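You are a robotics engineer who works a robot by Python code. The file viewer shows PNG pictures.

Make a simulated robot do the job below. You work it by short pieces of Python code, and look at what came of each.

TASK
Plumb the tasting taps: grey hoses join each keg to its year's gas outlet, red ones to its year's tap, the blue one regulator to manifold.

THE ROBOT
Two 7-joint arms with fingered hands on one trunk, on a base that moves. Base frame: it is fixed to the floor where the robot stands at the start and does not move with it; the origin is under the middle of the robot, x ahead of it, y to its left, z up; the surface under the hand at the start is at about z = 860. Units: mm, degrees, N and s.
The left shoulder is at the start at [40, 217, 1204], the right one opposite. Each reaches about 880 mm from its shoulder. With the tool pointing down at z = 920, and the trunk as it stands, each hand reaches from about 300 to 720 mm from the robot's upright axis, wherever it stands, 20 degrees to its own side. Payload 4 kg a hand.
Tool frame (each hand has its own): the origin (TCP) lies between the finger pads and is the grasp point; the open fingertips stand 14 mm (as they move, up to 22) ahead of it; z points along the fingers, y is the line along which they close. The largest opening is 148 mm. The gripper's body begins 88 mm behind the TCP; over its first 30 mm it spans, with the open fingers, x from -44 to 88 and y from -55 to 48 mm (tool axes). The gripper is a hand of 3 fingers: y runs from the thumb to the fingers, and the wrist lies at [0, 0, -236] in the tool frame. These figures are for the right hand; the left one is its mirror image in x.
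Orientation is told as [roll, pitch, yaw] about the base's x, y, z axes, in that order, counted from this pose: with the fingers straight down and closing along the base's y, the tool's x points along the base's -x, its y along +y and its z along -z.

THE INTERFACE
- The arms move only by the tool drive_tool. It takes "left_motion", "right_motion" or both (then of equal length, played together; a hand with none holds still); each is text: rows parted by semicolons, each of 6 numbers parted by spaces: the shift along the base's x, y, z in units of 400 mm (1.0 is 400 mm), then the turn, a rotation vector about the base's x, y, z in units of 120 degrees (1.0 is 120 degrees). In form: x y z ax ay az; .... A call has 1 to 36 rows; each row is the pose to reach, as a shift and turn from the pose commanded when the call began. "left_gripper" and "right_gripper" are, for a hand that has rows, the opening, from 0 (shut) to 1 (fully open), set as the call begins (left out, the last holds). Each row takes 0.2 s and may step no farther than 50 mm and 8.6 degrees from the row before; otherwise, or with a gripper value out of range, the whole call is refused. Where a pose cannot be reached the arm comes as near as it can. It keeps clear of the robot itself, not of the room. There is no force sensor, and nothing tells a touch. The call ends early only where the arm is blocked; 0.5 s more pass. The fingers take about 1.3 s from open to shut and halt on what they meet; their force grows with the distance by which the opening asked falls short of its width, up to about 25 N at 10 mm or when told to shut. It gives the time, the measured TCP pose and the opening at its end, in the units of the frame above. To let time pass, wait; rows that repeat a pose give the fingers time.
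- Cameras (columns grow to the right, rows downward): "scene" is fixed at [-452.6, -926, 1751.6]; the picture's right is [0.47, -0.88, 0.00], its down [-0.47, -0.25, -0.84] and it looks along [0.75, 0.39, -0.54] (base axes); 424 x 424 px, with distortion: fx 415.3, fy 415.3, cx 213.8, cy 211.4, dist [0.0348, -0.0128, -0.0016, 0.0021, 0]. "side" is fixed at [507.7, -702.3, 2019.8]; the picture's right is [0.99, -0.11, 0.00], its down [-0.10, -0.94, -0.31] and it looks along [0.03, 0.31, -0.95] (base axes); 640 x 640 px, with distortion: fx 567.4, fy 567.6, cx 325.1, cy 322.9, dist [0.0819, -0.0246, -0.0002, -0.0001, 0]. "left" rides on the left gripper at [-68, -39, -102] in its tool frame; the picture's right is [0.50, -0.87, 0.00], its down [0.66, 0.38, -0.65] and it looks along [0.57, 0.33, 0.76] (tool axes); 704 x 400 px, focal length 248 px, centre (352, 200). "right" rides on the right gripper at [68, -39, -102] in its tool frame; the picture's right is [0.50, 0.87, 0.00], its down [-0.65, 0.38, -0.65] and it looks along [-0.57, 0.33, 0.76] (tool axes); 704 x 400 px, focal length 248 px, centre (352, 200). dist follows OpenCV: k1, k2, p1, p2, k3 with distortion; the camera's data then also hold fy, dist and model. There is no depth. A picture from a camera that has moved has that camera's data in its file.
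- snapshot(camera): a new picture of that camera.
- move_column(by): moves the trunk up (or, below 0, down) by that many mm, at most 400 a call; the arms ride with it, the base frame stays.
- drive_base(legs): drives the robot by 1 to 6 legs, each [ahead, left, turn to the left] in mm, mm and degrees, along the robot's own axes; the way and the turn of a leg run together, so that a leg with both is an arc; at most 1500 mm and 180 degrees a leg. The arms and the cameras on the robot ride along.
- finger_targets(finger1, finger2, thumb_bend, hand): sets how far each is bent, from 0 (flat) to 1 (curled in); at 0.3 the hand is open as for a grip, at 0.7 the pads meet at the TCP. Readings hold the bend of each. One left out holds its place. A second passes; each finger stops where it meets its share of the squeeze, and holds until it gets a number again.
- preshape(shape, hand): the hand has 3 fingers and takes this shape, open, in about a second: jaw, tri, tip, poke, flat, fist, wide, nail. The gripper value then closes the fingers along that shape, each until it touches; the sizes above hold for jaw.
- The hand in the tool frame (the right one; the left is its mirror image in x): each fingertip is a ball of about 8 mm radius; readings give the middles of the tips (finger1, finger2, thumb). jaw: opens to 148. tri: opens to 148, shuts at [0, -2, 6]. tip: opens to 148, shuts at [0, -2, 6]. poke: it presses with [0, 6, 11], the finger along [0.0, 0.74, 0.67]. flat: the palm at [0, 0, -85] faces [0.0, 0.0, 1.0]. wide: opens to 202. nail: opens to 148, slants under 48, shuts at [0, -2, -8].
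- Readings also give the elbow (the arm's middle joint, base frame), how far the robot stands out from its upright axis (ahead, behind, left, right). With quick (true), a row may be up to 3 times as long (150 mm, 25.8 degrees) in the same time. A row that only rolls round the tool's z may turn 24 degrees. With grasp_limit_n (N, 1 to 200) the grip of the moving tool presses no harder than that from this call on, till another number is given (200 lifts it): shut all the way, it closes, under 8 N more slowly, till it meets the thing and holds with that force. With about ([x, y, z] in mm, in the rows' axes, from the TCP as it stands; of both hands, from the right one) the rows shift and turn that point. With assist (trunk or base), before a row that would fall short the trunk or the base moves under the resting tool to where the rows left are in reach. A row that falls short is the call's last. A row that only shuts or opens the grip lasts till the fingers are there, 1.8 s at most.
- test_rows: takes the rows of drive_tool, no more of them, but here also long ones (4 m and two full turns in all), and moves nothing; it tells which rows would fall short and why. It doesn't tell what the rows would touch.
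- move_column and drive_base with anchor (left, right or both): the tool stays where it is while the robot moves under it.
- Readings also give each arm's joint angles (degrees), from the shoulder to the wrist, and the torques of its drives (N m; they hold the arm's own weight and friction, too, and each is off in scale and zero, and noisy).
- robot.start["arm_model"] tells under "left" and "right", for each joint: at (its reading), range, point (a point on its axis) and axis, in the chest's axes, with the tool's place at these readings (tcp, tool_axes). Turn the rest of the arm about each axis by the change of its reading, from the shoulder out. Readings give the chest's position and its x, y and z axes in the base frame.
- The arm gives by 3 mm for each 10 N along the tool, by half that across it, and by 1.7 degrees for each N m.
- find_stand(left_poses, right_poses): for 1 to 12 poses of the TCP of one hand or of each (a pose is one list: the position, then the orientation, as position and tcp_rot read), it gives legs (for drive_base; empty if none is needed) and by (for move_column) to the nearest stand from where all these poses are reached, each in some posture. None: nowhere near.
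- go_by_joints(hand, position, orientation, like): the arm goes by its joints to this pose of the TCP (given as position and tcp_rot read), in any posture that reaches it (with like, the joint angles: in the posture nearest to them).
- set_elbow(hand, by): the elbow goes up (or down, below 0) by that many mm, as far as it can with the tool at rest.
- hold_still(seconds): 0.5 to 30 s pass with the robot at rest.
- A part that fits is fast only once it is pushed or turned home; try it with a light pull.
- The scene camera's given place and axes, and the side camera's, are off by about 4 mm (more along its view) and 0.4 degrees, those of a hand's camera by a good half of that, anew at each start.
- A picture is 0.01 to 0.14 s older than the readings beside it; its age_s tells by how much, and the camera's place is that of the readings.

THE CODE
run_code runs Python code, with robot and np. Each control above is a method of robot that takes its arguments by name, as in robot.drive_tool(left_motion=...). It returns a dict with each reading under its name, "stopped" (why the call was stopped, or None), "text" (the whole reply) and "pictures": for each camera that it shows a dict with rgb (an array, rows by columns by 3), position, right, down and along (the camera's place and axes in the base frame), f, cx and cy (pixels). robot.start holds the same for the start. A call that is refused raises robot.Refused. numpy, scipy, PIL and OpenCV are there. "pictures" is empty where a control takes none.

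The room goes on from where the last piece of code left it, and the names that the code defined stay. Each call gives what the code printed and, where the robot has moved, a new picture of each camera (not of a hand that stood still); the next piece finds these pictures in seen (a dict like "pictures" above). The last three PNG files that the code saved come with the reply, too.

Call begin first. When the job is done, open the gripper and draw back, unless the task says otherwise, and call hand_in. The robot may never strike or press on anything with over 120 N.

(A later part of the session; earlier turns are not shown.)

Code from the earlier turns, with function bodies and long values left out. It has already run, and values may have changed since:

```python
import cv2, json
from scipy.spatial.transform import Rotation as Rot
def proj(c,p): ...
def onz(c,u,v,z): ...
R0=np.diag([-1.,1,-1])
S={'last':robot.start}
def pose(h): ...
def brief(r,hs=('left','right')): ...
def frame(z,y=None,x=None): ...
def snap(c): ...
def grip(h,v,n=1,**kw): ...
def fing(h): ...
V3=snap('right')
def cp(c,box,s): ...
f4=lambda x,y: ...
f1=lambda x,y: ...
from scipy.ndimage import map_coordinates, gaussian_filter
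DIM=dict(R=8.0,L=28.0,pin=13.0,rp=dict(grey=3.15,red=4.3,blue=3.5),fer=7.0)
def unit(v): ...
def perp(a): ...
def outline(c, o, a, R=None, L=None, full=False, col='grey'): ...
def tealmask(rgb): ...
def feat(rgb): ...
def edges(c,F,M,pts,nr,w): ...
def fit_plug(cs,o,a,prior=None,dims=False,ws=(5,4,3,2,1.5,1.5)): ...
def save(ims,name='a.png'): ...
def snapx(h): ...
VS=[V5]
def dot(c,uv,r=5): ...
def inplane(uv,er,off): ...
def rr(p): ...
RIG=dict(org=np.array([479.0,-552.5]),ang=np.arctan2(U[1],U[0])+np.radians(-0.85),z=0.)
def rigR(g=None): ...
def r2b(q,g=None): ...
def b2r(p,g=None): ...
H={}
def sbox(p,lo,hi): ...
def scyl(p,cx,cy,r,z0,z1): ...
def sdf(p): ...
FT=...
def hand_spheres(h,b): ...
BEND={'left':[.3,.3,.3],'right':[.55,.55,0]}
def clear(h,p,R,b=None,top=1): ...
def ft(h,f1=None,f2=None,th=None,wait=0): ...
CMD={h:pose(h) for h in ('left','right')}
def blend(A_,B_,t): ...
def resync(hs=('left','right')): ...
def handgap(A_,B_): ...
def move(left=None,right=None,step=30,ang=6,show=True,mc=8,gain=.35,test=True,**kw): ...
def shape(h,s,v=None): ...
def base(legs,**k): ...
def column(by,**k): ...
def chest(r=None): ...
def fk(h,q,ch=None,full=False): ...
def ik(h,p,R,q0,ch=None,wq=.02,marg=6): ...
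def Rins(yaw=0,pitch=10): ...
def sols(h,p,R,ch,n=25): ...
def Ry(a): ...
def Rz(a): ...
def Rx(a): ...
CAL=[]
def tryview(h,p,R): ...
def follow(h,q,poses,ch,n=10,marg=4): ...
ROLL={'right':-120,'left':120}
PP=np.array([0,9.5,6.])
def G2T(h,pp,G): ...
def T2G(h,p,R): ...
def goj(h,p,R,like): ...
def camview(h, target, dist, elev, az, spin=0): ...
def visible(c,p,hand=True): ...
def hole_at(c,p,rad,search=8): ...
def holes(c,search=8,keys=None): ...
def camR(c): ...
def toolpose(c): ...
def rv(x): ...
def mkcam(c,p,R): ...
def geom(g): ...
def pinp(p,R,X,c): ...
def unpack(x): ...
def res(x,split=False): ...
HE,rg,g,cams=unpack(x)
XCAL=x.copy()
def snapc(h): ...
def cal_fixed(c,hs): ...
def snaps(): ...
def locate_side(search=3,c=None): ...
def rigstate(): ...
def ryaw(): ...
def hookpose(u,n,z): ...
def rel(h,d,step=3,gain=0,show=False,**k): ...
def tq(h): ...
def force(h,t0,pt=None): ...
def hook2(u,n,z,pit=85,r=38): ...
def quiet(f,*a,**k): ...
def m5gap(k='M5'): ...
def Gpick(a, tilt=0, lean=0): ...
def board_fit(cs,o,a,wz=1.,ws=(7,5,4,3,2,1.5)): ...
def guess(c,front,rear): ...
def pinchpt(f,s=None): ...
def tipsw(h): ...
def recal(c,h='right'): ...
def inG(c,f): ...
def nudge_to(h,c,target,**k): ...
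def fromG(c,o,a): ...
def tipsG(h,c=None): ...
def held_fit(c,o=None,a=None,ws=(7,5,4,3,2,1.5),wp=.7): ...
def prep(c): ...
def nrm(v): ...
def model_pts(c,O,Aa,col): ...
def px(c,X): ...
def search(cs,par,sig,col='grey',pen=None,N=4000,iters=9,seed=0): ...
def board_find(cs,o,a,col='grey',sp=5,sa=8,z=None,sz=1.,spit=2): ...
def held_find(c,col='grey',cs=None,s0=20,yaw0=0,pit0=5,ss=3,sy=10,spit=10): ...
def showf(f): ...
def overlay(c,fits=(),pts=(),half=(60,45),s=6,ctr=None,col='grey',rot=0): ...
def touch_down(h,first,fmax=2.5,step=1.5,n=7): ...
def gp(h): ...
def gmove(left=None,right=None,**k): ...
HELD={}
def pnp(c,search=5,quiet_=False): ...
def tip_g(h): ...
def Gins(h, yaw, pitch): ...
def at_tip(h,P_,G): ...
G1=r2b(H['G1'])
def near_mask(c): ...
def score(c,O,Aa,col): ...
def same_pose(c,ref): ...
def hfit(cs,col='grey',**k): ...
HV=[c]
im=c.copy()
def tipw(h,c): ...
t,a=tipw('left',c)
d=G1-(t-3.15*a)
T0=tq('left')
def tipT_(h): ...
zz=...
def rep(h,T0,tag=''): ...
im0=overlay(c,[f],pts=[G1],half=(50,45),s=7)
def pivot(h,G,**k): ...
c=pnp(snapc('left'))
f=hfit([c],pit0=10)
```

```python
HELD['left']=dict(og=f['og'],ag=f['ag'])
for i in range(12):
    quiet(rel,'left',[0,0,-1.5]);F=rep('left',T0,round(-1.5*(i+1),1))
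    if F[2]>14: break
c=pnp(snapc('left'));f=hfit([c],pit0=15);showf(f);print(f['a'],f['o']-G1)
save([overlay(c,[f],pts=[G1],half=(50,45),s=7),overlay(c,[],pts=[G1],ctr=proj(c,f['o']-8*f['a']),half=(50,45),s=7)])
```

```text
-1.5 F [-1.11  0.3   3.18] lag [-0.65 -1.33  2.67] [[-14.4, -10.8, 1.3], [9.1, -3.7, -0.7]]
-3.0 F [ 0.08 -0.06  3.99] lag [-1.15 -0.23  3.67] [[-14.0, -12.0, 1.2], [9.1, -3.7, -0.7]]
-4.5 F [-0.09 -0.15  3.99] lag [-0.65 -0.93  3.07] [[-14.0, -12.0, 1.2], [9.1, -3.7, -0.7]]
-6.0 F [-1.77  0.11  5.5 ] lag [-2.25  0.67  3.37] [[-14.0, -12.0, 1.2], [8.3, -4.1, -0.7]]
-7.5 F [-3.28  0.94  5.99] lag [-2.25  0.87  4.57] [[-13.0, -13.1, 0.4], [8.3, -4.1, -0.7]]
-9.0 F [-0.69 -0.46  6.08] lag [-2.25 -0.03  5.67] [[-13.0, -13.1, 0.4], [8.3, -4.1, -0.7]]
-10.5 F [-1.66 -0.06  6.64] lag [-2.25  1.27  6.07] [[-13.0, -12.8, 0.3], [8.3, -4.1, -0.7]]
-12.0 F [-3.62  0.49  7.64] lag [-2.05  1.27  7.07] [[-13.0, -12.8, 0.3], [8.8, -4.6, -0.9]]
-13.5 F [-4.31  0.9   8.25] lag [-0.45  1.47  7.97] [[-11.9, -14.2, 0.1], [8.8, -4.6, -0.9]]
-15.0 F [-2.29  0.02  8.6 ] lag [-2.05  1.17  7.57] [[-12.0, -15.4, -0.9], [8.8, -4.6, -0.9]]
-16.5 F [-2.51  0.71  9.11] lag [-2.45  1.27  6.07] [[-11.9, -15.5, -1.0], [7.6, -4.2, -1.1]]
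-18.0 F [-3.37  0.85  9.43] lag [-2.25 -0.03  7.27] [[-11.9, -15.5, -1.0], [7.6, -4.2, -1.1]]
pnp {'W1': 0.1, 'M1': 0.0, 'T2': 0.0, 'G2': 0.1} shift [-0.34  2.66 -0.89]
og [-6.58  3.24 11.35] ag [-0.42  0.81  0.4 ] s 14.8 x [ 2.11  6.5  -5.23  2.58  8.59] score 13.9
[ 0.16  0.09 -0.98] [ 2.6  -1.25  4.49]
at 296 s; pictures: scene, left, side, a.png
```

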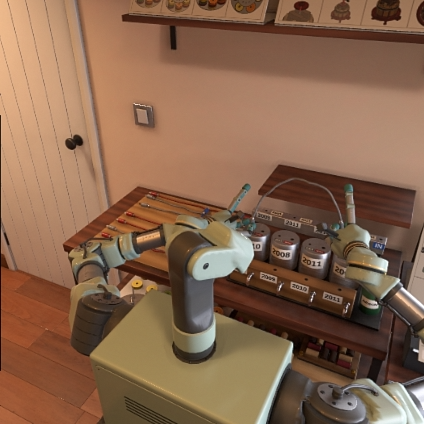

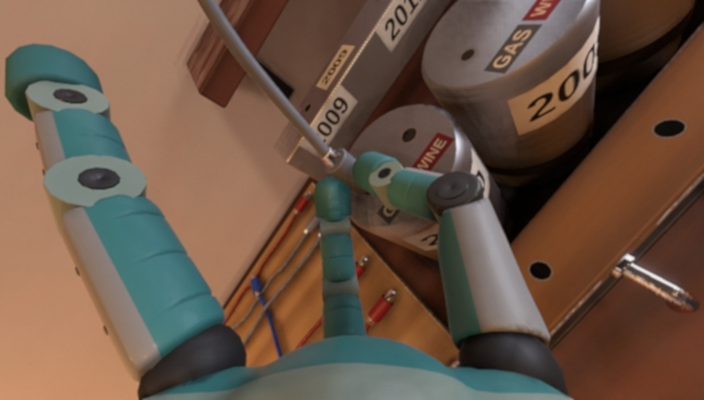

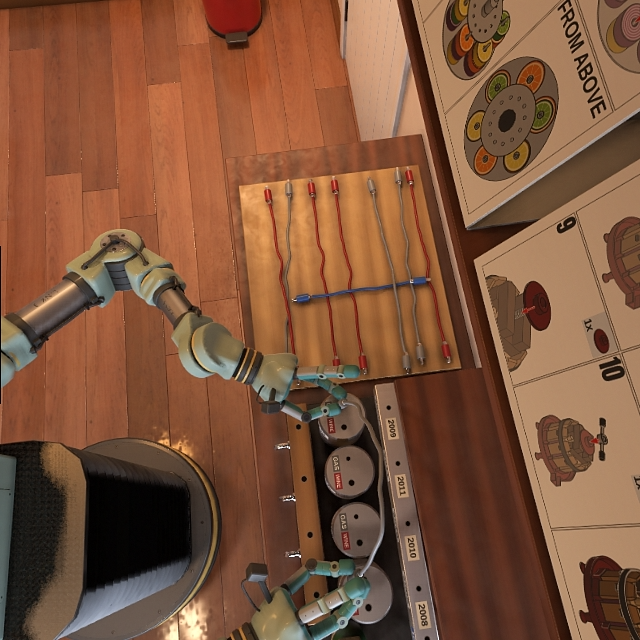

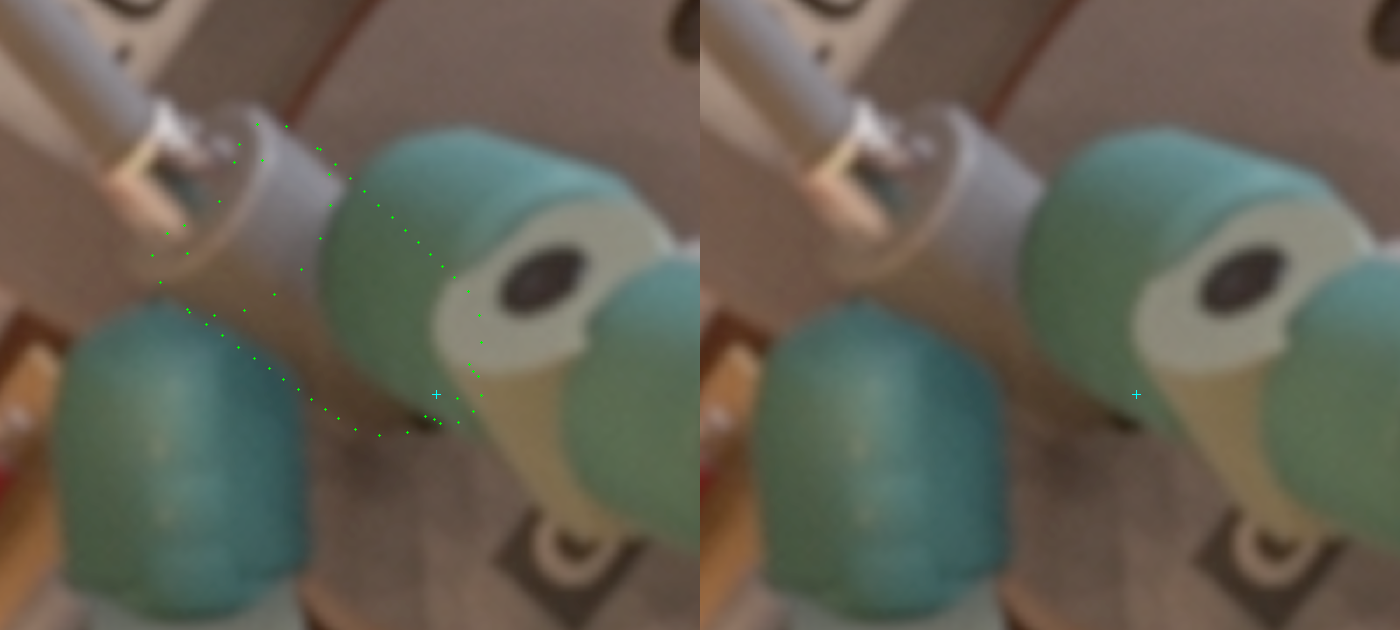

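```python
for i in range(3):
    quiet(rel,'left',[0,0,3]);rep('left',T0,'up')
def camat(h,pp,G):
    p,R=G2T(h,pp,G);t,Rc=HE[h];return dict(position=p+R@t,right=(R@Rc)[:,0],down=(R@Rc)[:,1],along=(R@Rc)[:,2],f=247.5,cx=352.,cy=200.,tp=p,tR=R,h=h,b=BEND[h])
for pp,yaw,pit in [([580,-620,1075],75,15),([590,-610,1070],85,10),([570,-600,1075],65,20),([600,-620,1080],90,20)]:
    G=Rins(yaw,pit);k=camat('right',pp,G);print(pp,yaw,k['position'],px(k,G1+[0,0,8]),np.linalg.norm(k['position']-G1),visible(k,G1),clear('right',*G2T('right',pp,G)),handgap(CMD['left'],G2T('right',pp,G)),ik('right',*G2T('right',pp,G),S['last']['right_joint angles']))
```

```text
up F [-3.91  0.96  6.78] lag [-2.15  0.07  4.47] [[-11.9, -15.5, -1.0], [7.6, -4.2, -1.1]]
up F [-3.3   0.54  3.2 ] lag [-2.05  0.47  2.87] [[-11.3, -15.5, -1.0], [7.6, -4.2, -1.1]]
up F [-4.34  0.88  0.92] lag [-1.45  0.87  0.67] [[-11.3, -15.5, -1.0], [7.6, -4.2, -1.1]]
[580, -620, 1075] 75 [ 491.21 -690.53 1147.53] [272.05  79.32] 227.36289766322776 True (34.7, 'man', 'f2_0') 78.90888093240082 (array([ 65.45,   6.75, -25.84,  64.29, 108.06, -80.12,  38.26]), np.float64(0.050570874694632374))
[590, -610, 1070] 85 [ 514.28 -700.83 1134.32] [271.58  93.31] 222.28957943003616 True (17.7, 'shelf', 'f2_0') 75.56942082513754 (array([ 71.35,  -2.  , -10.08,  38.61, 114.42, -96.24,  21.12]), np.float64(0.0803518843144406))
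[570, -600, 1075] 65 [ 473.13 -648.   1155.2 ] [268.83  90.72] 209.65836997833463 True (48.3, 'man', 'f2_0') 56.597692581053934 (array([ 68.4 ,  12.86, -43.12,  77.98,  94.26, -64.59,  58.5 ]), np.float64(0.037064877400415086))
[600, -620, 1080] 90 [ 532.49 -704.44 1160.2 ] [286.97  74.57] 238.38241946775156 True (1.9, 'shelf', 'f2_0') 92.52625810286487 (array([ 88.81,  -1.46, -43.33,  11.01, 142.29, -97.81,   9.69]), np.float64(8.013706062159118))
at 297 s; pictures: scene, side
```

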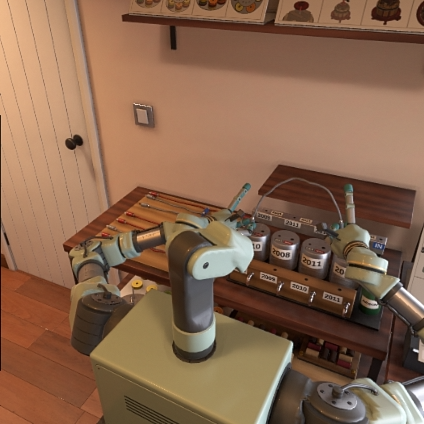

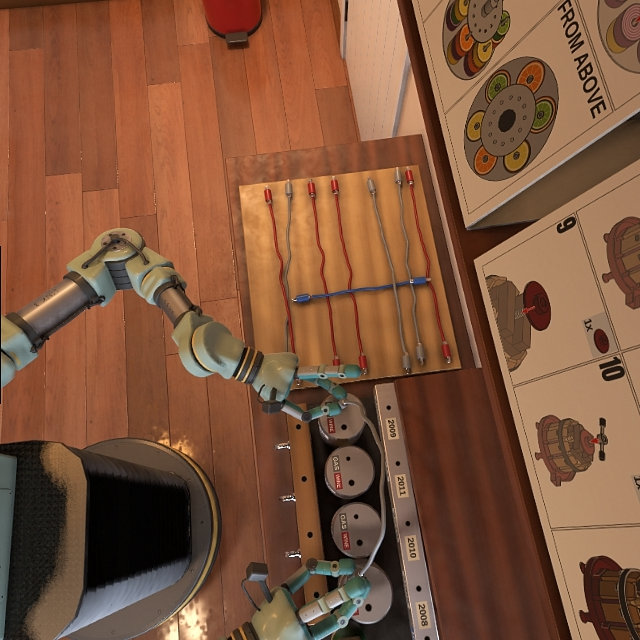

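```python
def hole_diam(c,p,u):
    g=c['rgb'].astype(float).mean(2);P0=onz(c,*u,p[2]);an=np.linspace(0,2*np.pi,24,endpoint=False);rs=np.arange(0,8,.1)
    prof=np.array([np.median(map_coordinates(g,proj(c,P0+r*np.stack([np.cos(an),np.sin(an),0*an],1)).T[::-1],order=1)) for r in rs])
    mid=(prof[:5].mean()+prof[-8:].mean())/2;return 2*rs[np.argmax(prof>mid)]
he_,rg_,g_,cams_=unpack(XCAL) if False else (None,)*4
keep=dict(RIG);out={}
for c_ in CAL[2:9]:
    k=recal(c_)
    for key,u in c_['holes'].items():
        z=H[key][2]+RIG['z'];P0=onz(k,*u,z);dist=np.linalg.norm(P0-k['position'])
        if dist<230: out.setdefault(key[0] if key not in('M5','REG') else key,[]).append(round(hole_diam(k,P0,u),1))
print(out)
c3=recal(V3);f=board_find([c3],[416,-441,875],[.05,-1,0],sp=2);im0=overlay(c3,[f],half=(30,20),s=14,ctr=proj(c3,f['o']+f['a']*3))
c4=recal(VS[2]);f=board_find([c4],[416,-441,875],[.05,-1,0],sp=2);im1=overlay(c4,[f],half=(22,20),s=14,ctr=proj(c4,f['o']+f['a']*5))
save([im0,im1])
```

```text
{'W': [np.float64(9.8), np.float64(9.8), np.float64(9.4), np.float64(9.8), np.float64(9.8), np.float64(9.8), np.float64(9.6)], 'G': [np.float64(7.4), np.float64(7.0), np.float64(7.2), np.float64(7.4), np.float64(7.4), np.float64(7.2)]}
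at 297 s; pictures: a.png
```

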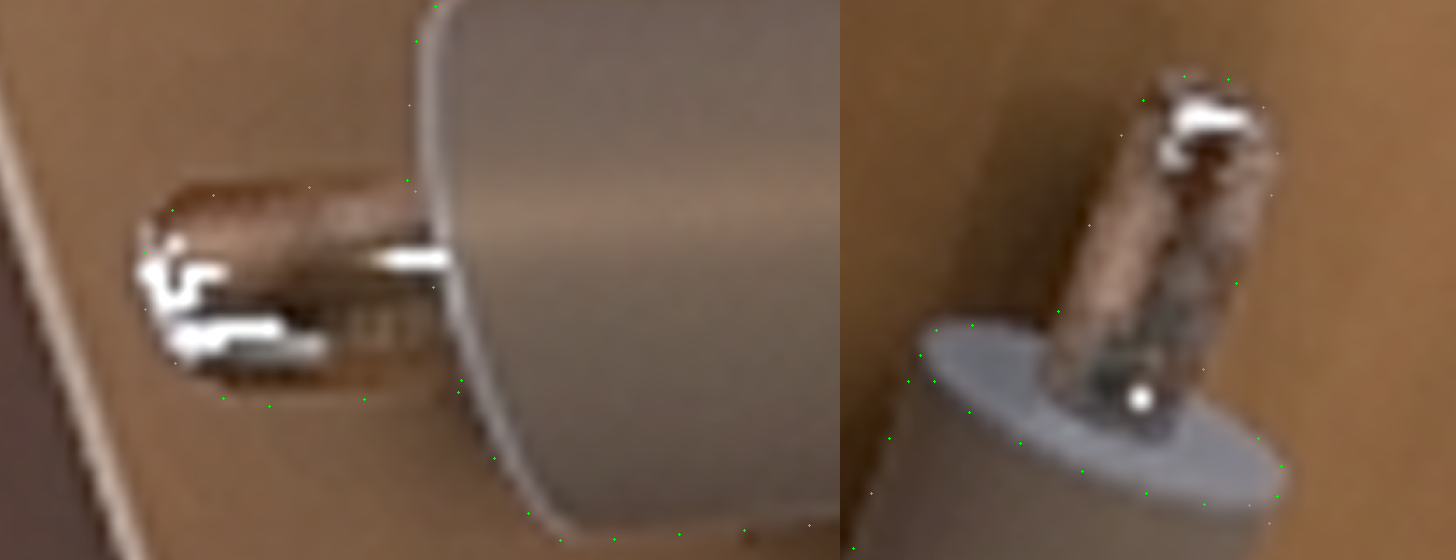

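```python
def ray_block(o,p,h):
    sp,nm=hand_spheres(h,[BEND[h][0],.66,.68]);P_,R=CMD[h];ws=sp[:,:3]@R.T+P_;d=o-p;L=np.linalg.norm(d);d/=L;t=np.clip((ws-p)@d,0,L)
    return round(float((np.linalg.norm(p+t[:,None]*d-ws,axis=1)-sp[:,3]).min()),1)
best=[]
for x_ in (470,500,530,560):
  for y_ in (-680,-640,-600):
    for z_ in (1000,1030,1060):
      for yaw in (40,60,80):
        for pit in (-5,5):
          for roll in (0,-30):
            G=Rins(yaw,pit)@Rz(roll);pp=np.array([x_,y_,z_],float);k=camat('right',pp,G);u=px(k,G1)
            if not(225<u[0]<560 and 20<u[1]<135): continue
            cl=clear('right',*G2T('right',pp,G))[0];tipc=min(v.min() for v in sdf((pp+G@[0,28,0])[None]).values());hg=handgap(CMD['left'],G2T('right',pp,G))
            if cl<12 or hg<20 or tipc<12: continue
            best.append((ray_block(k['position'],G1+[0,0,2],'left'),x_,y_,z_,yaw,pit,roll,round(np.linalg.norm(k['position']-G1)),np.round(u).tolist(),round(k['position'][2])))
best.sort(reverse=True)
for b in best[:8]: print(b)
```

```text
(5.8, 560, -640, 1060, 80, 5, -30, 237, [294.0, 73.0], 1076)
(5.8, 560, -680, 1060, 80, 5, -30, 273, [304.0, 54.0], 1076)
(5.8, 530, -640, 1060, 80, 5, -30, 251, [300.0, 106.0], 1076)
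(5.8, 530, -680, 1060, 80, 5, -30, 285, [308.0, 86.0], 1076)
(5.8, 530, -680, 1060, 60, -5, -30, 261, [265.0, 23.0], 1057)
(5.8, 500, -680, 1060, 80, 5, -30, 299, [312.0, 112.0], 1076)
(5.8, 500, -680, 1060, 60, -5, -30, 279, [274.0, 55.0], 1057)
(5.8, 500, -680, 1030, 80, 5, -30, 293, [339.0, 113.0], 1046)
at 297 s; pictures: none, as the robot has not moved
```

```python
gmove(right=([520,-720,1090],Rins(55,5)@Rz(-15)),ang=5,step=15,show=False)
gmove(right=([535,-640,1058],Rins(75,2)@Rz(-30)),ang=4,step=15)
c=pnp(snapc('right'));cl=pnp(snapc('left'))
f=board_find([c],G1+[0,0,9],[0,1,0]) if False else None
def sock_find(cs,Ph,col='grey',h0=6,sh=5,sp=1.5,st=6):
    def par(X):
        Aa=nrm(np.stack([np.radians(X[:,3]),np.radians(X[:,4]),-np.ones(len(X))],1))
        return Ph+np.stack([X[:,0],X[:,1],0*X[:,0]],1)-Aa*(h0+X[:,2:3]),Aa
    f=search(cs,par,[sp,sp,sh,st,st],col);f['h']=h0+f['x'][2];return f
f=sock_find([c,cl],G1);print(f)
save([overlay(c,[f],pts=[G1],half=(30,30),s=11),overlay(cl,[f],pts=[G1],half=(45,45),s=7)])
```

```text
right [ 528.5 -644.5 1066.7] [ 87.7  30.2 -16. ] gap 105.2 q [  94   31 -110   84   29   31   76] elb [  276 -1065  1160]
pnp {'G1': 0.3, 'W1': 1.8, 'M2': 0.1} shift [ 0.15  0.23 -1.81]
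pnp {'W1': 0.1, 'M1': 0.0, 'T2': 0.0, 'G2': 0.2} shift [-0.4   2.3  -1.07]
{'o': array([ 553.04, -523.6 , 1012.91]), 'a': array([-0.18,  0.03, -0.98]), 'x': array([ -1.37,  -1.29,  -1.03, -10.53,   1.72]), 'sc': 19.104277454573758, 'h': np.float64(4.971363052138322)}
at 301 s; pictures: scene, right, side, a.png
```

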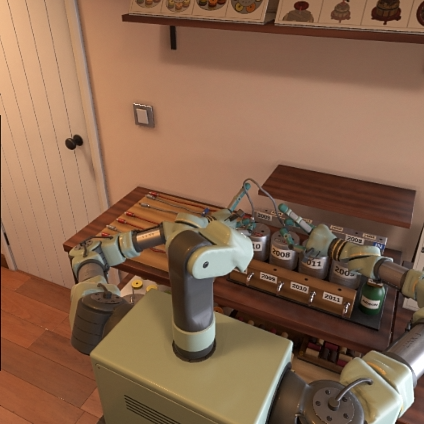

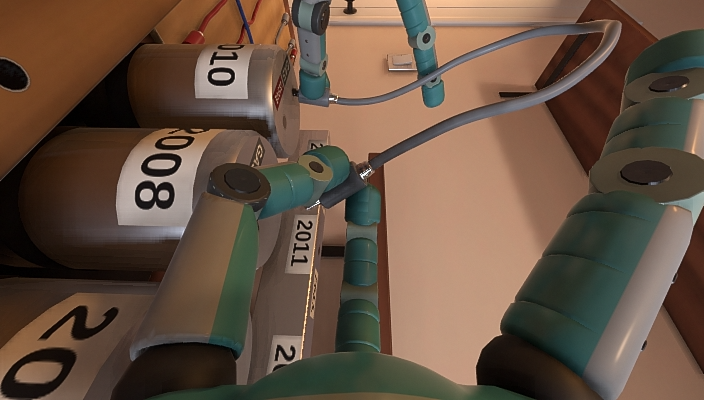

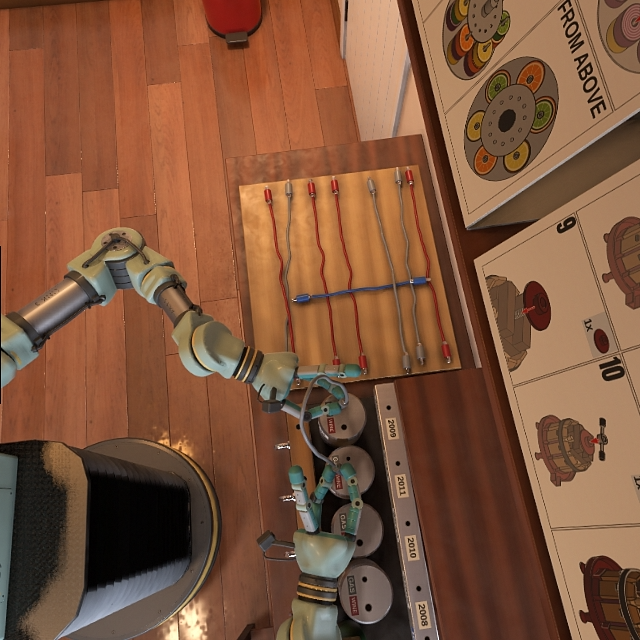

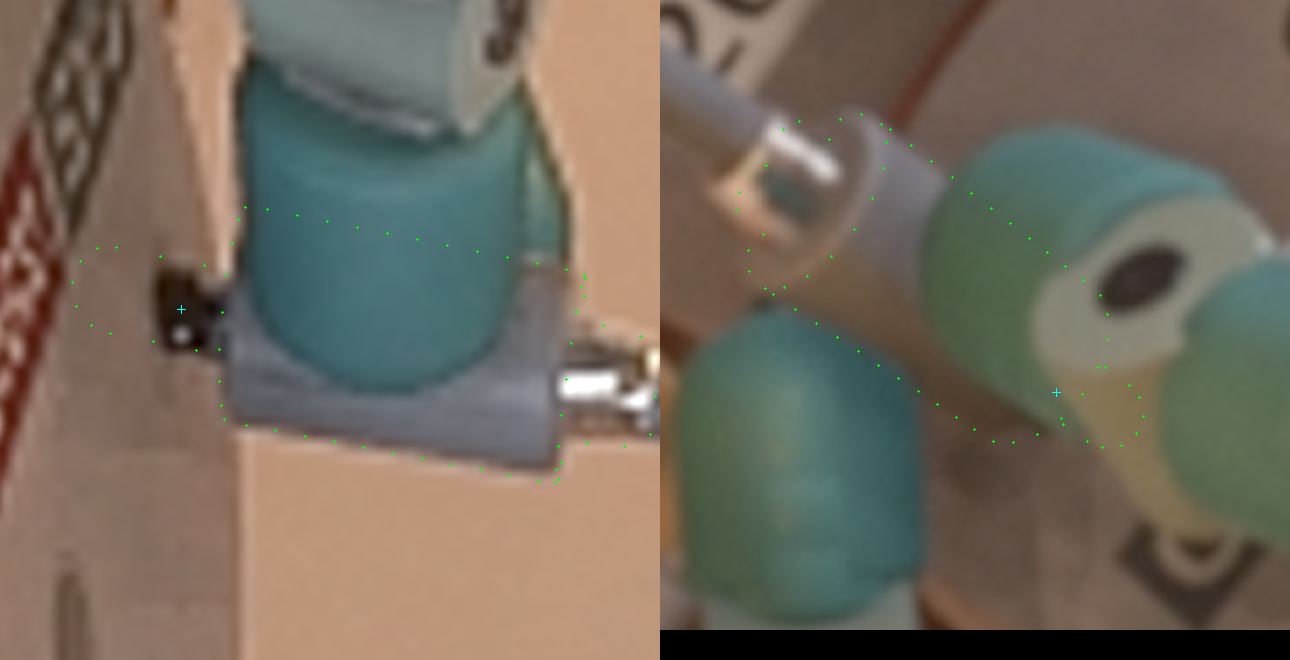

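```python
ims=[]
for i in range(2):
    quiet(rel,'left',[-2.2,.6,0]);rep('left',T0,'back')
    c=pnp(snapc('right'),quiet_=True);cl=pnp(snapc('left'),quiet_=True);f=sock_find([c,cl],G1);print(f['x'],f['h']);ims.append(overlay(c,[f],pts=[G1],half=(30,25),s=8))
for i in range(4):
    quiet(rel,'left',[0,0,-2]);rep('left',T0,'down')
c=pnp(snapc('right'),quiet_=True);cl=pnp(snapc('left'),quiet_=True);f=sock_find([c,cl],G1,h0=3);print(f['x'],f['h']);ims.append(overlay(c,[f],pts=[G1],half=(30,25),s=8))
save(ims)
```

```text
back F [-1.24  0.94  0.7 ] lag [-1.25  1.27 -0.63] [[-12.1, -14.2, -0.3], [7.6, -4.2, -1.1]]
[-1.17 -1.89 -0.66 -9.28 -0.82] 5.337501336672255
back F [0.31 3.39 1.63] lag [0.15 3.87 0.67] [[-9.2, -12.3, -1.6], [12.4, -1.9, 0.2]]
[-0.95 -2.1  -1.29 -1.25  4.95] 4.705427214707613
down F [-1.5   3.42  2.31] lag [-0.35  2.57  0.87] [[-8.7, -13.2, -0.6], [4.8, -6.2, -5.1]]
down F [-1.49  3.29  2.97] lag [-0.15  3.77  1.87] [[-7.3, -12.2, -2.4], [5.4, -6.4, -5.6]]
down F [-2.69  4.11  4.23] lag [-0.75  4.17  2.87] [[-7.2, -13.1, -2.4], [3.6, -7.3, -6.0]]
down F [-2.17  4.14  3.79] lag [-0.85  4.77  3.17] [[-7.2, -13.1, -2.4], [3.6, -7.3, -6.0]]
[ 0.19 -0.57  2.   -7.71  9.92] 4.996728733747787
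at 305 s; pictures: scene, left, side, a.png
```

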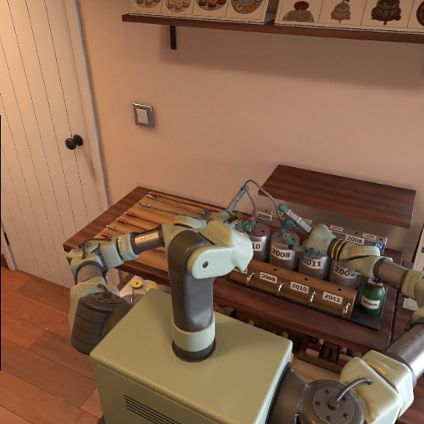

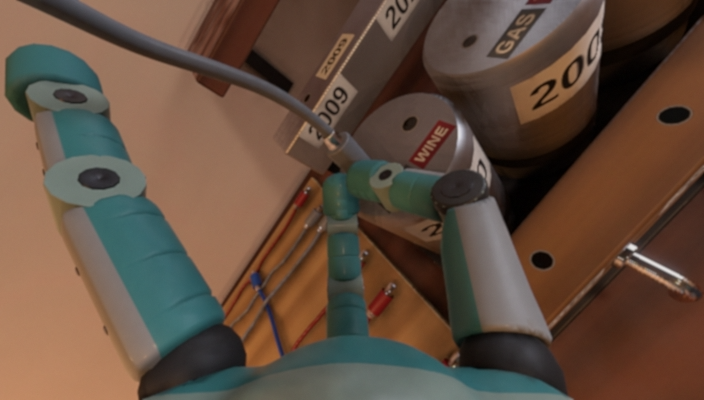

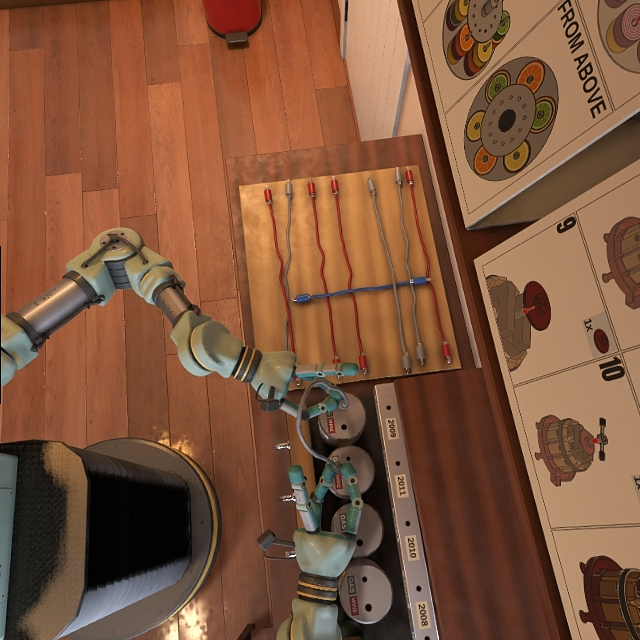

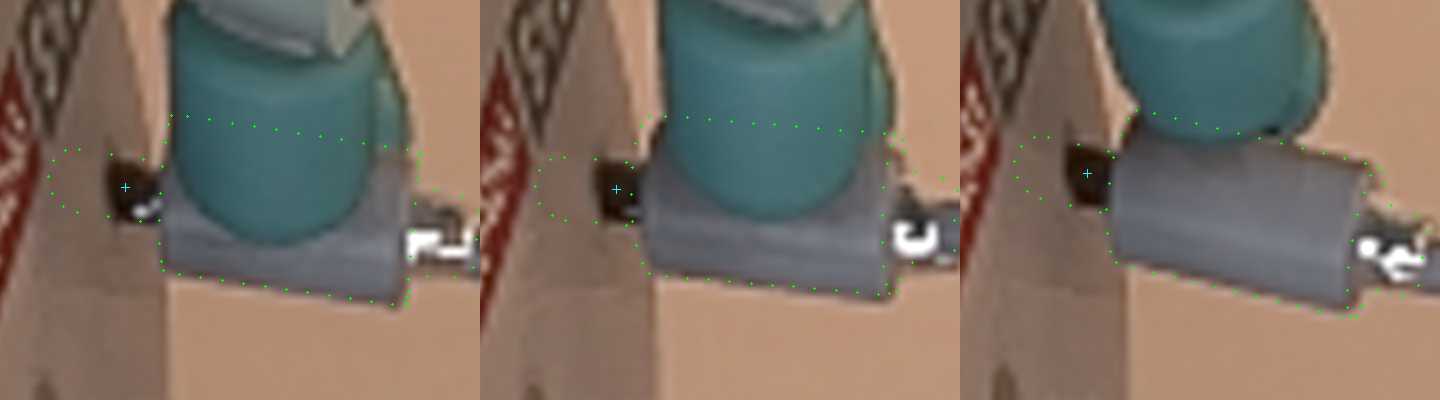

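```python
pp,G=gp('left');zt=G[:,2].copy();zt[2]=0;zt=unit(zt)
quiet(rel,'left',-zt*4+[0,0,5]);ft('left',None,.60,.60,wait=.3);quiet(rel,'left',[0,0,10]);ft('left',0,.605,.60)
print(tipsG('left')[1:].round(1).tolist())
c=pnp(snapc('right'));cl=pnp(snapc('left'));f=sock_find([c,cl],G1,h0=4);print(f['x'],f['h'],inG(cl,f))
save([overlay(c,[f],pts=[G1],half=(35,35),s=9),overlay(cl,[f],pts=[G1],half=(50,45),s=7)])
```

```text
Traceback (most recent call last):
  File "code58", line 3, in <module>
    quiet(rel,'left',-zt*4+[0,0,5]);ft('left',None,.60,.60,wait=.3);quiet(rel,'left',[0,0,10]);ft('left',0,.605,.60)
                                    ~~^^^^^^^^^^^^^^^^^^^^^^^^^^^^^
  File "code16", line 54, in ft
    if wait: r=upd(robot.hold_still(seconds=wait))
                   ~~~~~~~~~~~~~~~~^^^^^^^^^^^^^^
Refused: 0.3 is not a number from 0.5 to 30
at 308 s; pictures: scene, left, side
```

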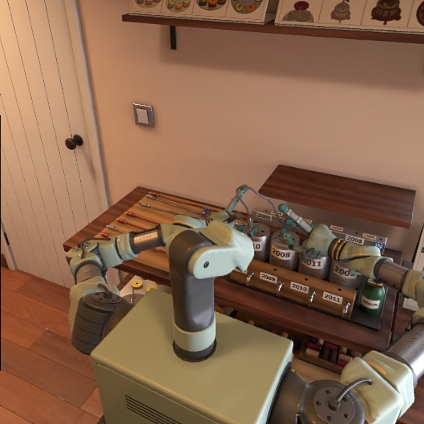

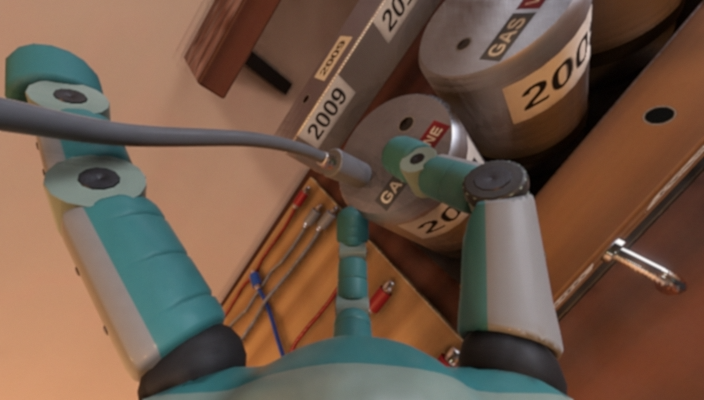

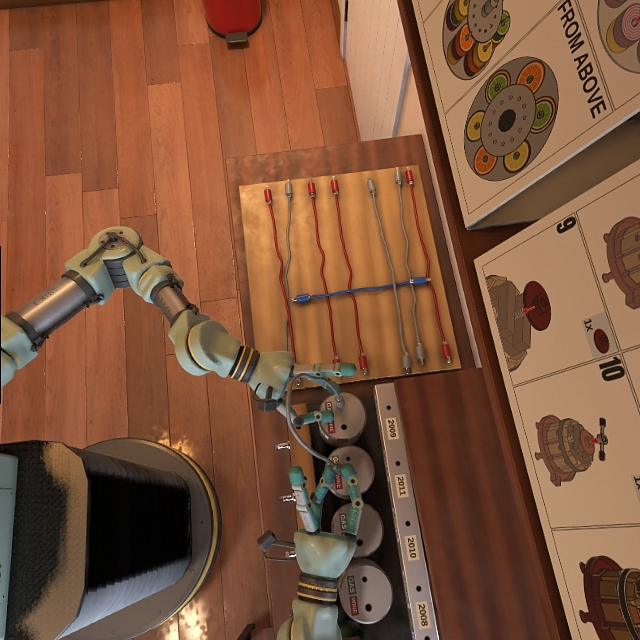

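```python
print(tipsG('left')[1:].round(1).tolist())
c=pnp(snapc('right'));cl=pnp(snapc('left'));f=sock_find([c,cl],G1,h0=4);print(f['x'],f['h'],inG(cl,f))
save([overlay(c,[f],pts=[G1],half=(35,35),s=9),overlay(cl,[f],pts=[G1],half=(50,45),s=7)])
```

```text
[[-28.4, 7.1, 0.9], [22.5, 3.6, -0.8]]
pnp {'G1': 0.6, 'W1': 1.1, 'M2': 0.1} shift [-0.75 -0.55 -1.56]
pnp {'W1': 0.1, 'M1': 0.0, 'T2': 0.1, 'G2': 0.1} shift [ 0.14  1.79 -0.79]
[-0.49 -0.02  1.79  6.46 -5.9 ] 5.787202559473639 (array([-3.94,  0.23, 13.82]), array([-0.23,  0.87,  0.44]))
at 308 s; pictures: a.png
```

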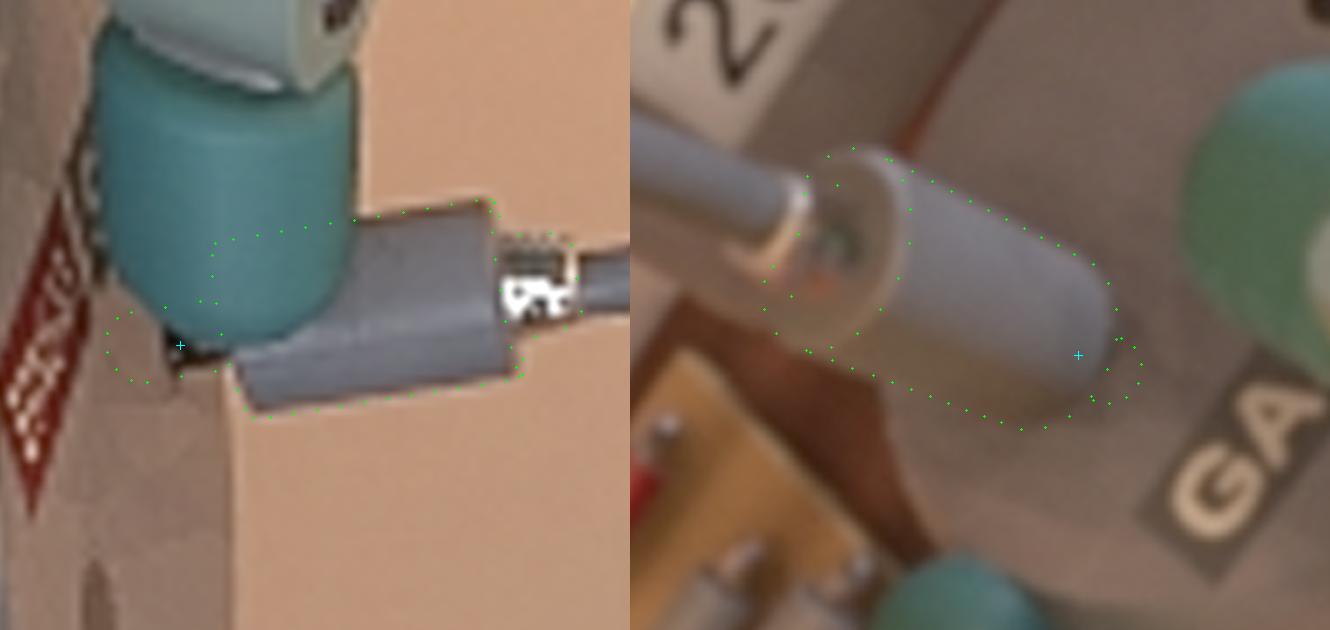

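```python
def goto_corr(h,c,pp,G,**k):
    # go to a pose given in the frame of the corrected picture c
    p0,G0=T2G(h,c['tp'],c['tR']);pc,Gc=gp(h);return quiet(gmove,**{h:(np.array(pp)+(pc-p0),G)},mc=None,gain=0,test=False,**k)
GP=Rins(-25,18);mid=np.array([0,-4.3,0.])
goto_corr('left',cl,G1+[0,0,44]-zt*5-GP@mid,GP,step=6,ang=3)
cl=pnp(snapc('left'));goto_corr('left',cl,G1+[0,0,44]-GP@mid,GP,step=3)
T0=tq('left')
ft('left',None,.65,.65);ft('left',None,.685,.675,wait=.5);print(tipsG('left')[1:].round(1).tolist())
HELD['left']=dict(og=np.array([0,-17.,0]),ag=np.array([0,1.,0]))
def look(h0=4,ims=None,Ph=None):
    Ph=G1 if Ph is None else Ph
    c=pnp(snapc('right'),quiet_=True);cl=pnp(snapc('left'),quiet_=True);f=sock_find([c,cl],Ph,h0=h0);print('   plug',f['x'],'gap',round(f['h'],1))
    if ims is not None: ims.append(overlay(c,[f],pts=[Ph],half=(35,25),s=7))
ims=[];look(ims=ims)
for i in range(12):
    quiet(rel,'left',[0,0,-2]);F=rep('left',T0,-2*(i+1))
    if i%4==3: look(ims=ims)
    if F[2]>14 or np.hypot(*F[:2])>7: look(ims=ims);break
save(ims[-3:])
```

```text
pnp {'T1': 0.0, 'M1': 0.1, 'G2': 0.1, 'M2': 0.1} shift [ 0.82  2.03 -0.14]
[[-11.2, -2.8, 0.7], [11.9, -2.7, -0.1]]
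   plug [-0.37 -0.32 -2.56  0.67 -8.46] gap 1.4
-2 F [0.01 0.29 0.18] lag [-1.74  1.33  0.16] [[-9.8, -4.2, -0.8], [11.9, -2.7, -0.1]]
-4 F [-0.1   0.24  0.29] lag [-1.14  1.73  1.46] [[-9.8, -4.2, -0.8], [11.9, -2.7, -0.1]]
-6 F [ 1.5  -0.04  1.6 ] lag [-0.84  1.63  1.76] [[-9.8, -4.2, -0.8], [11.9, -2.7, -0.1]]
-8 F [1.1  0.2  2.76] lag [0.46 1.23 3.16] [[-11.3, -3.5, -0.8], [12.4, -1.9, -1.5]]
   plug [ 0.18  0.11  0.67  2.39 -6.16] gap 4.7
-10 F [1.   0.69 4.97] lag [0.06 2.93 4.16] [[-9.2, -4.8, 1.2], [12.4, -2.9, 0.3]]
-12 F [2.62 0.37 2.53] lag [-0.14  1.63  1.36] [[-9.3, -8.4, -1.5], [14.4, -1.6, 3.0]]
-14 F [ 4.52 -0.61  7.69] lag [0.16 0.13 5.06] [[-11.0, -5.2, -1.2], [9.4, -4.2, -4.0]]
-16 F [5.5  0.49 5.13] lag [1.26 3.53 3.56] [[-5.1, -10.6, -1.6], [28.0, 5.5, 6.3]]
   plug [ 0.41 -0.64  1.09  9.07  2.43] gap 5.1
-18 F [ 4.42 -0.93  7.68] lag [-0.74 -0.67  6.16] [[-14.2, -5.8, -2.4], [8.9, -4.9, -2.4]]
-20 F [ 4.71 -0.54 -1.24] lag [ 0.66  1.83 -1.24] [[-10.5, -7.6, 1.1], [16.6, 0.3, 1.4]]
-22 F [ 2.95 -2.95 -3.89] lag [-0.44 -0.67  1.46] [[-12.6, -12.0, 0.1], [9.1, -4.8, -0.4]]
-24 F [ 1.59 -2.96 -2.54] lag [-0.34 -0.27  3.36] [[-12.6, -12.0, 0.1], [9.9, -4.0, -2.3]]
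   plug [ -0.23  -0.5    0.84   7.19 -11.  ] gap 4.8
at 321 s; pictures: scene, left, side, a.png
```

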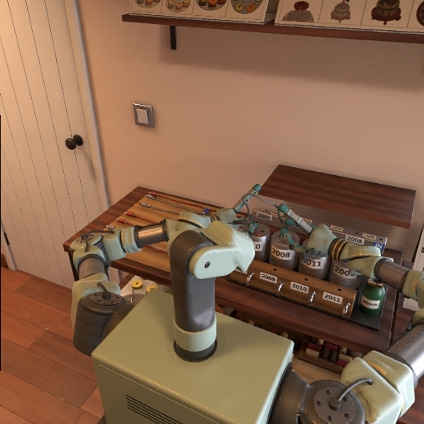

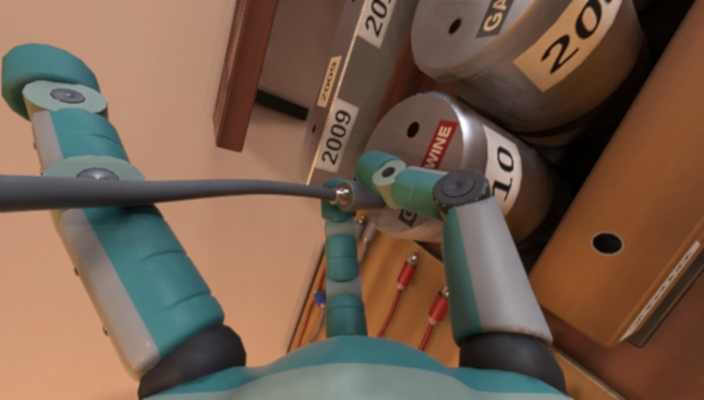

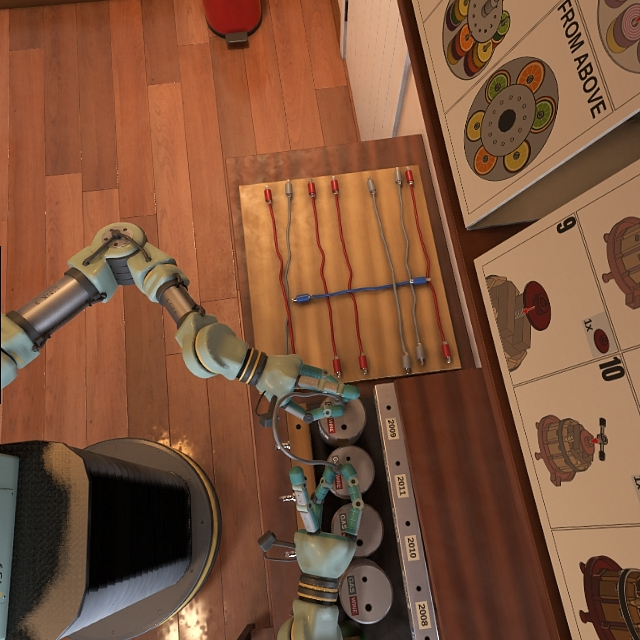

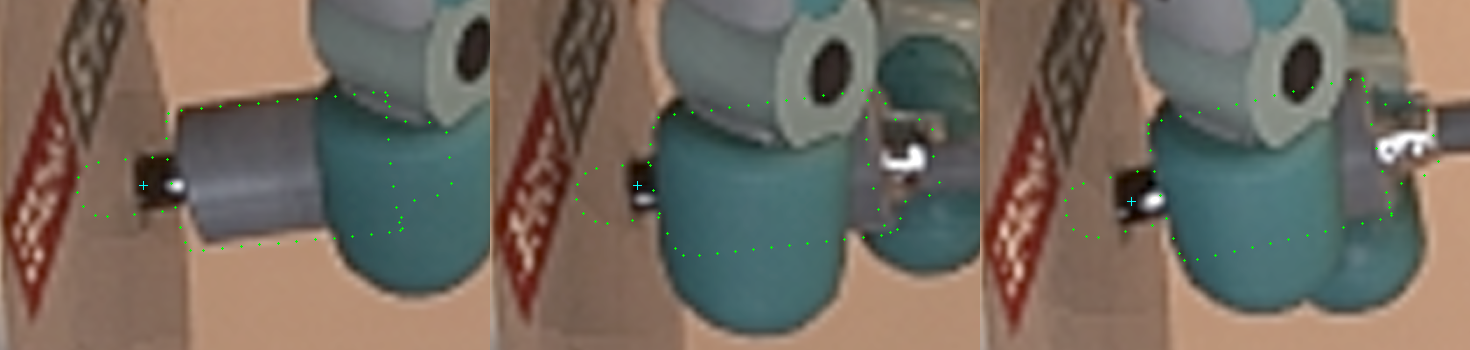

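```python
ft('left',None,.60,.60,wait=.5)
GP=Rins(-25,18)@Rz(-12);mid=np.array([-3.,-7.,0.])
quiet(rel,'left',[0,0,18],step=5)
c=pnp(snapc('right'),quiet_=True);cl=pnp(snapc('left'));f=sock_find([c,cl],G1,h0=5);print(f['x'],f['h'])
fer=f['o']-f['a']*35.5;print(fer-G1)
goto_corr('left',cl,fer-GP@mid,GP,step=3,ang=3)
cl=pnp(snapc('left'));print(T2G('left',cl['tp'],cl['tR'])[0]+GP@mid-fer)
ft('left',None,.66,.66);ft('left',None,.76,.71,wait=1);print(tipsG('left')[1:].round(1).tolist())
ims=[];look(5,ims=ims)
cl=pnp(snapc('left'),quiet_=True);pp,G=T2G('left',cl['tp'],cl['tR']);print('tips',pp+tipsG('left')[1:]@G.T-G1)
save(ims+[overlay(cl,[],pts=[G1+[0,0,30]],half=(50,40),s=6)])
```

```text
pnp {'T1': 0.0, 'M1': 0.1, 'G2': 0.1, 'M2': 0.1} shift [-0.03  1.85 -0.91]
[-0.62  0.16  0.7   5.19 -3.9 ] 5.702419321079991
[-4.33  2.95 40.94]
pnp {'M1': 0.2, 'T2': 0.0, 'G2': 0.2, 'M2': 0.1} shift [ 0.64  2.41 -0.47]
[-1.17 -0.27 -0.66]
[[-2.1, -9.1, -6.1], [5.8, -6.3, -0.5]]
   plug [-0.25 -1.21  1.5   5.98  7.39] gap 6.5
tips [[-10.28   3.26  45.19]
 [ -9.22  -6.34  42.43]]
at 331 s; pictures: scene, left, side, a.png
```

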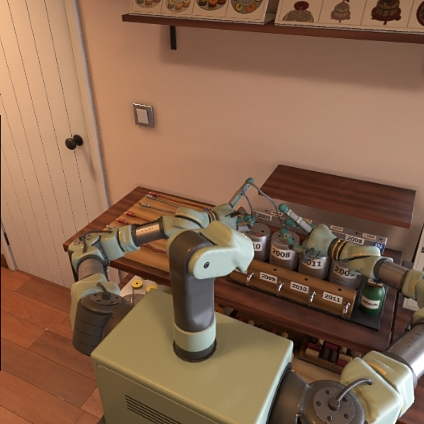

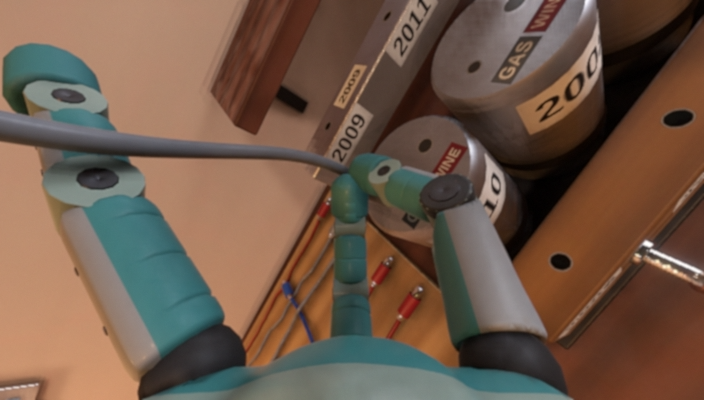

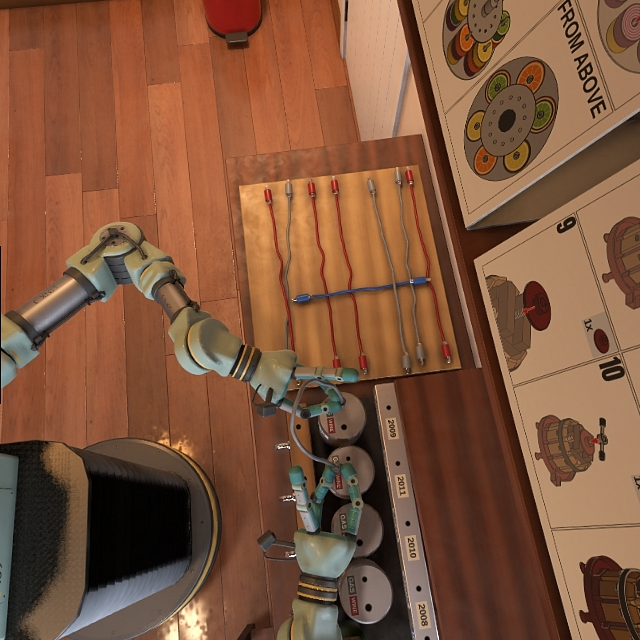

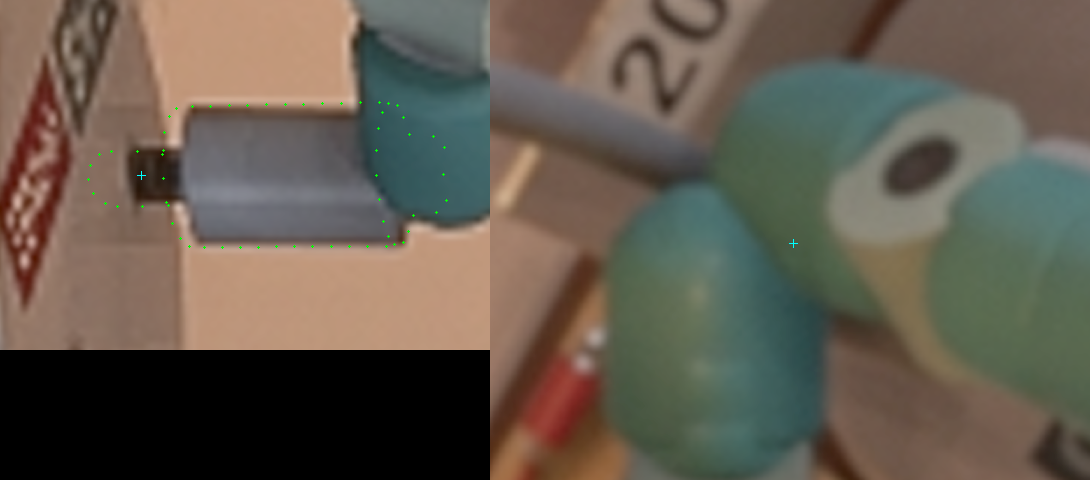

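```python
ft('left',None,.58,.58)
pp,G=gp('left');gmove(left=(pp-zt*70+[0,25,15],None),step=12,mc=None,show=False)
shape('left','jaw',0.42);fing('left')
def Rvert(h,azF1,tilt=0,taz=180):
    # tool down, finger 1 toward azimuth azF1; the wrist leans by tilt toward azimuth taz
    R=Rz(azF1-(150 if h=='right' else 30))@R0
    return Rot.from_rotvec(np.radians(tilt)*np.array([-np.sin(np.radians(taz)),np.cos(np.radians(taz)),0])).as_matrix()@R
for az in (-60,-30,0,30,60,90):
    R=Rvert('left',az);p=G1+[0,0,34];q,e=follow('left',S['last']['left_joint angles'],[(p+[-40,40,110],R),(p,R)],None,n=6)
    cam=R@HE['left'][0];print(az,'cam az',round(np.degrees(np.arctan2(cam[1],cam[0]))),np.round(q),round(e,1),clear('left',p,R),round(handgap((p,R),CMD['right'])))
```

```text
left jaw gap 62.6 bend [0.53, 0.53, 0.53] tips [[-33.2, 19.6, 6.1], [34.2, 19.2, 6.1], [-0.1, -39.5, 6.7]]
-60 cam az -121 [ 101.   11.  -83.   37.  136. -130.   73.] 0.1 (20.3, 'keg', 'f1_2') 34
-30 cam az -91 [ 101.   11.  -87.   37.  138. -128.  102.] 0.1 (16.0, 'man', 'f1_2') 63
0 cam az -61 [ 102.   11.  -89.   37.  139. -127.  131.] 0.1 (10.7, 'man', 'f1_2') 48
30 cam az -31 [ 104.   11.  -96.   37.  143. -123.  159.] 0.1 (15.2, 'man', 'f1_2') 44
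60 cam az -1 [ 116.   11. -131.   48.  160.  -95.  168.] 45.7 (20.3, 'keg', 'f3_2') 66
90 cam az 29 [ 115.  -19.  132.   42.  -97. -104.  168.] 56.5 (16.0, 'man', 'f3_2') 71
at 338 s; pictures: scene, left, side
```

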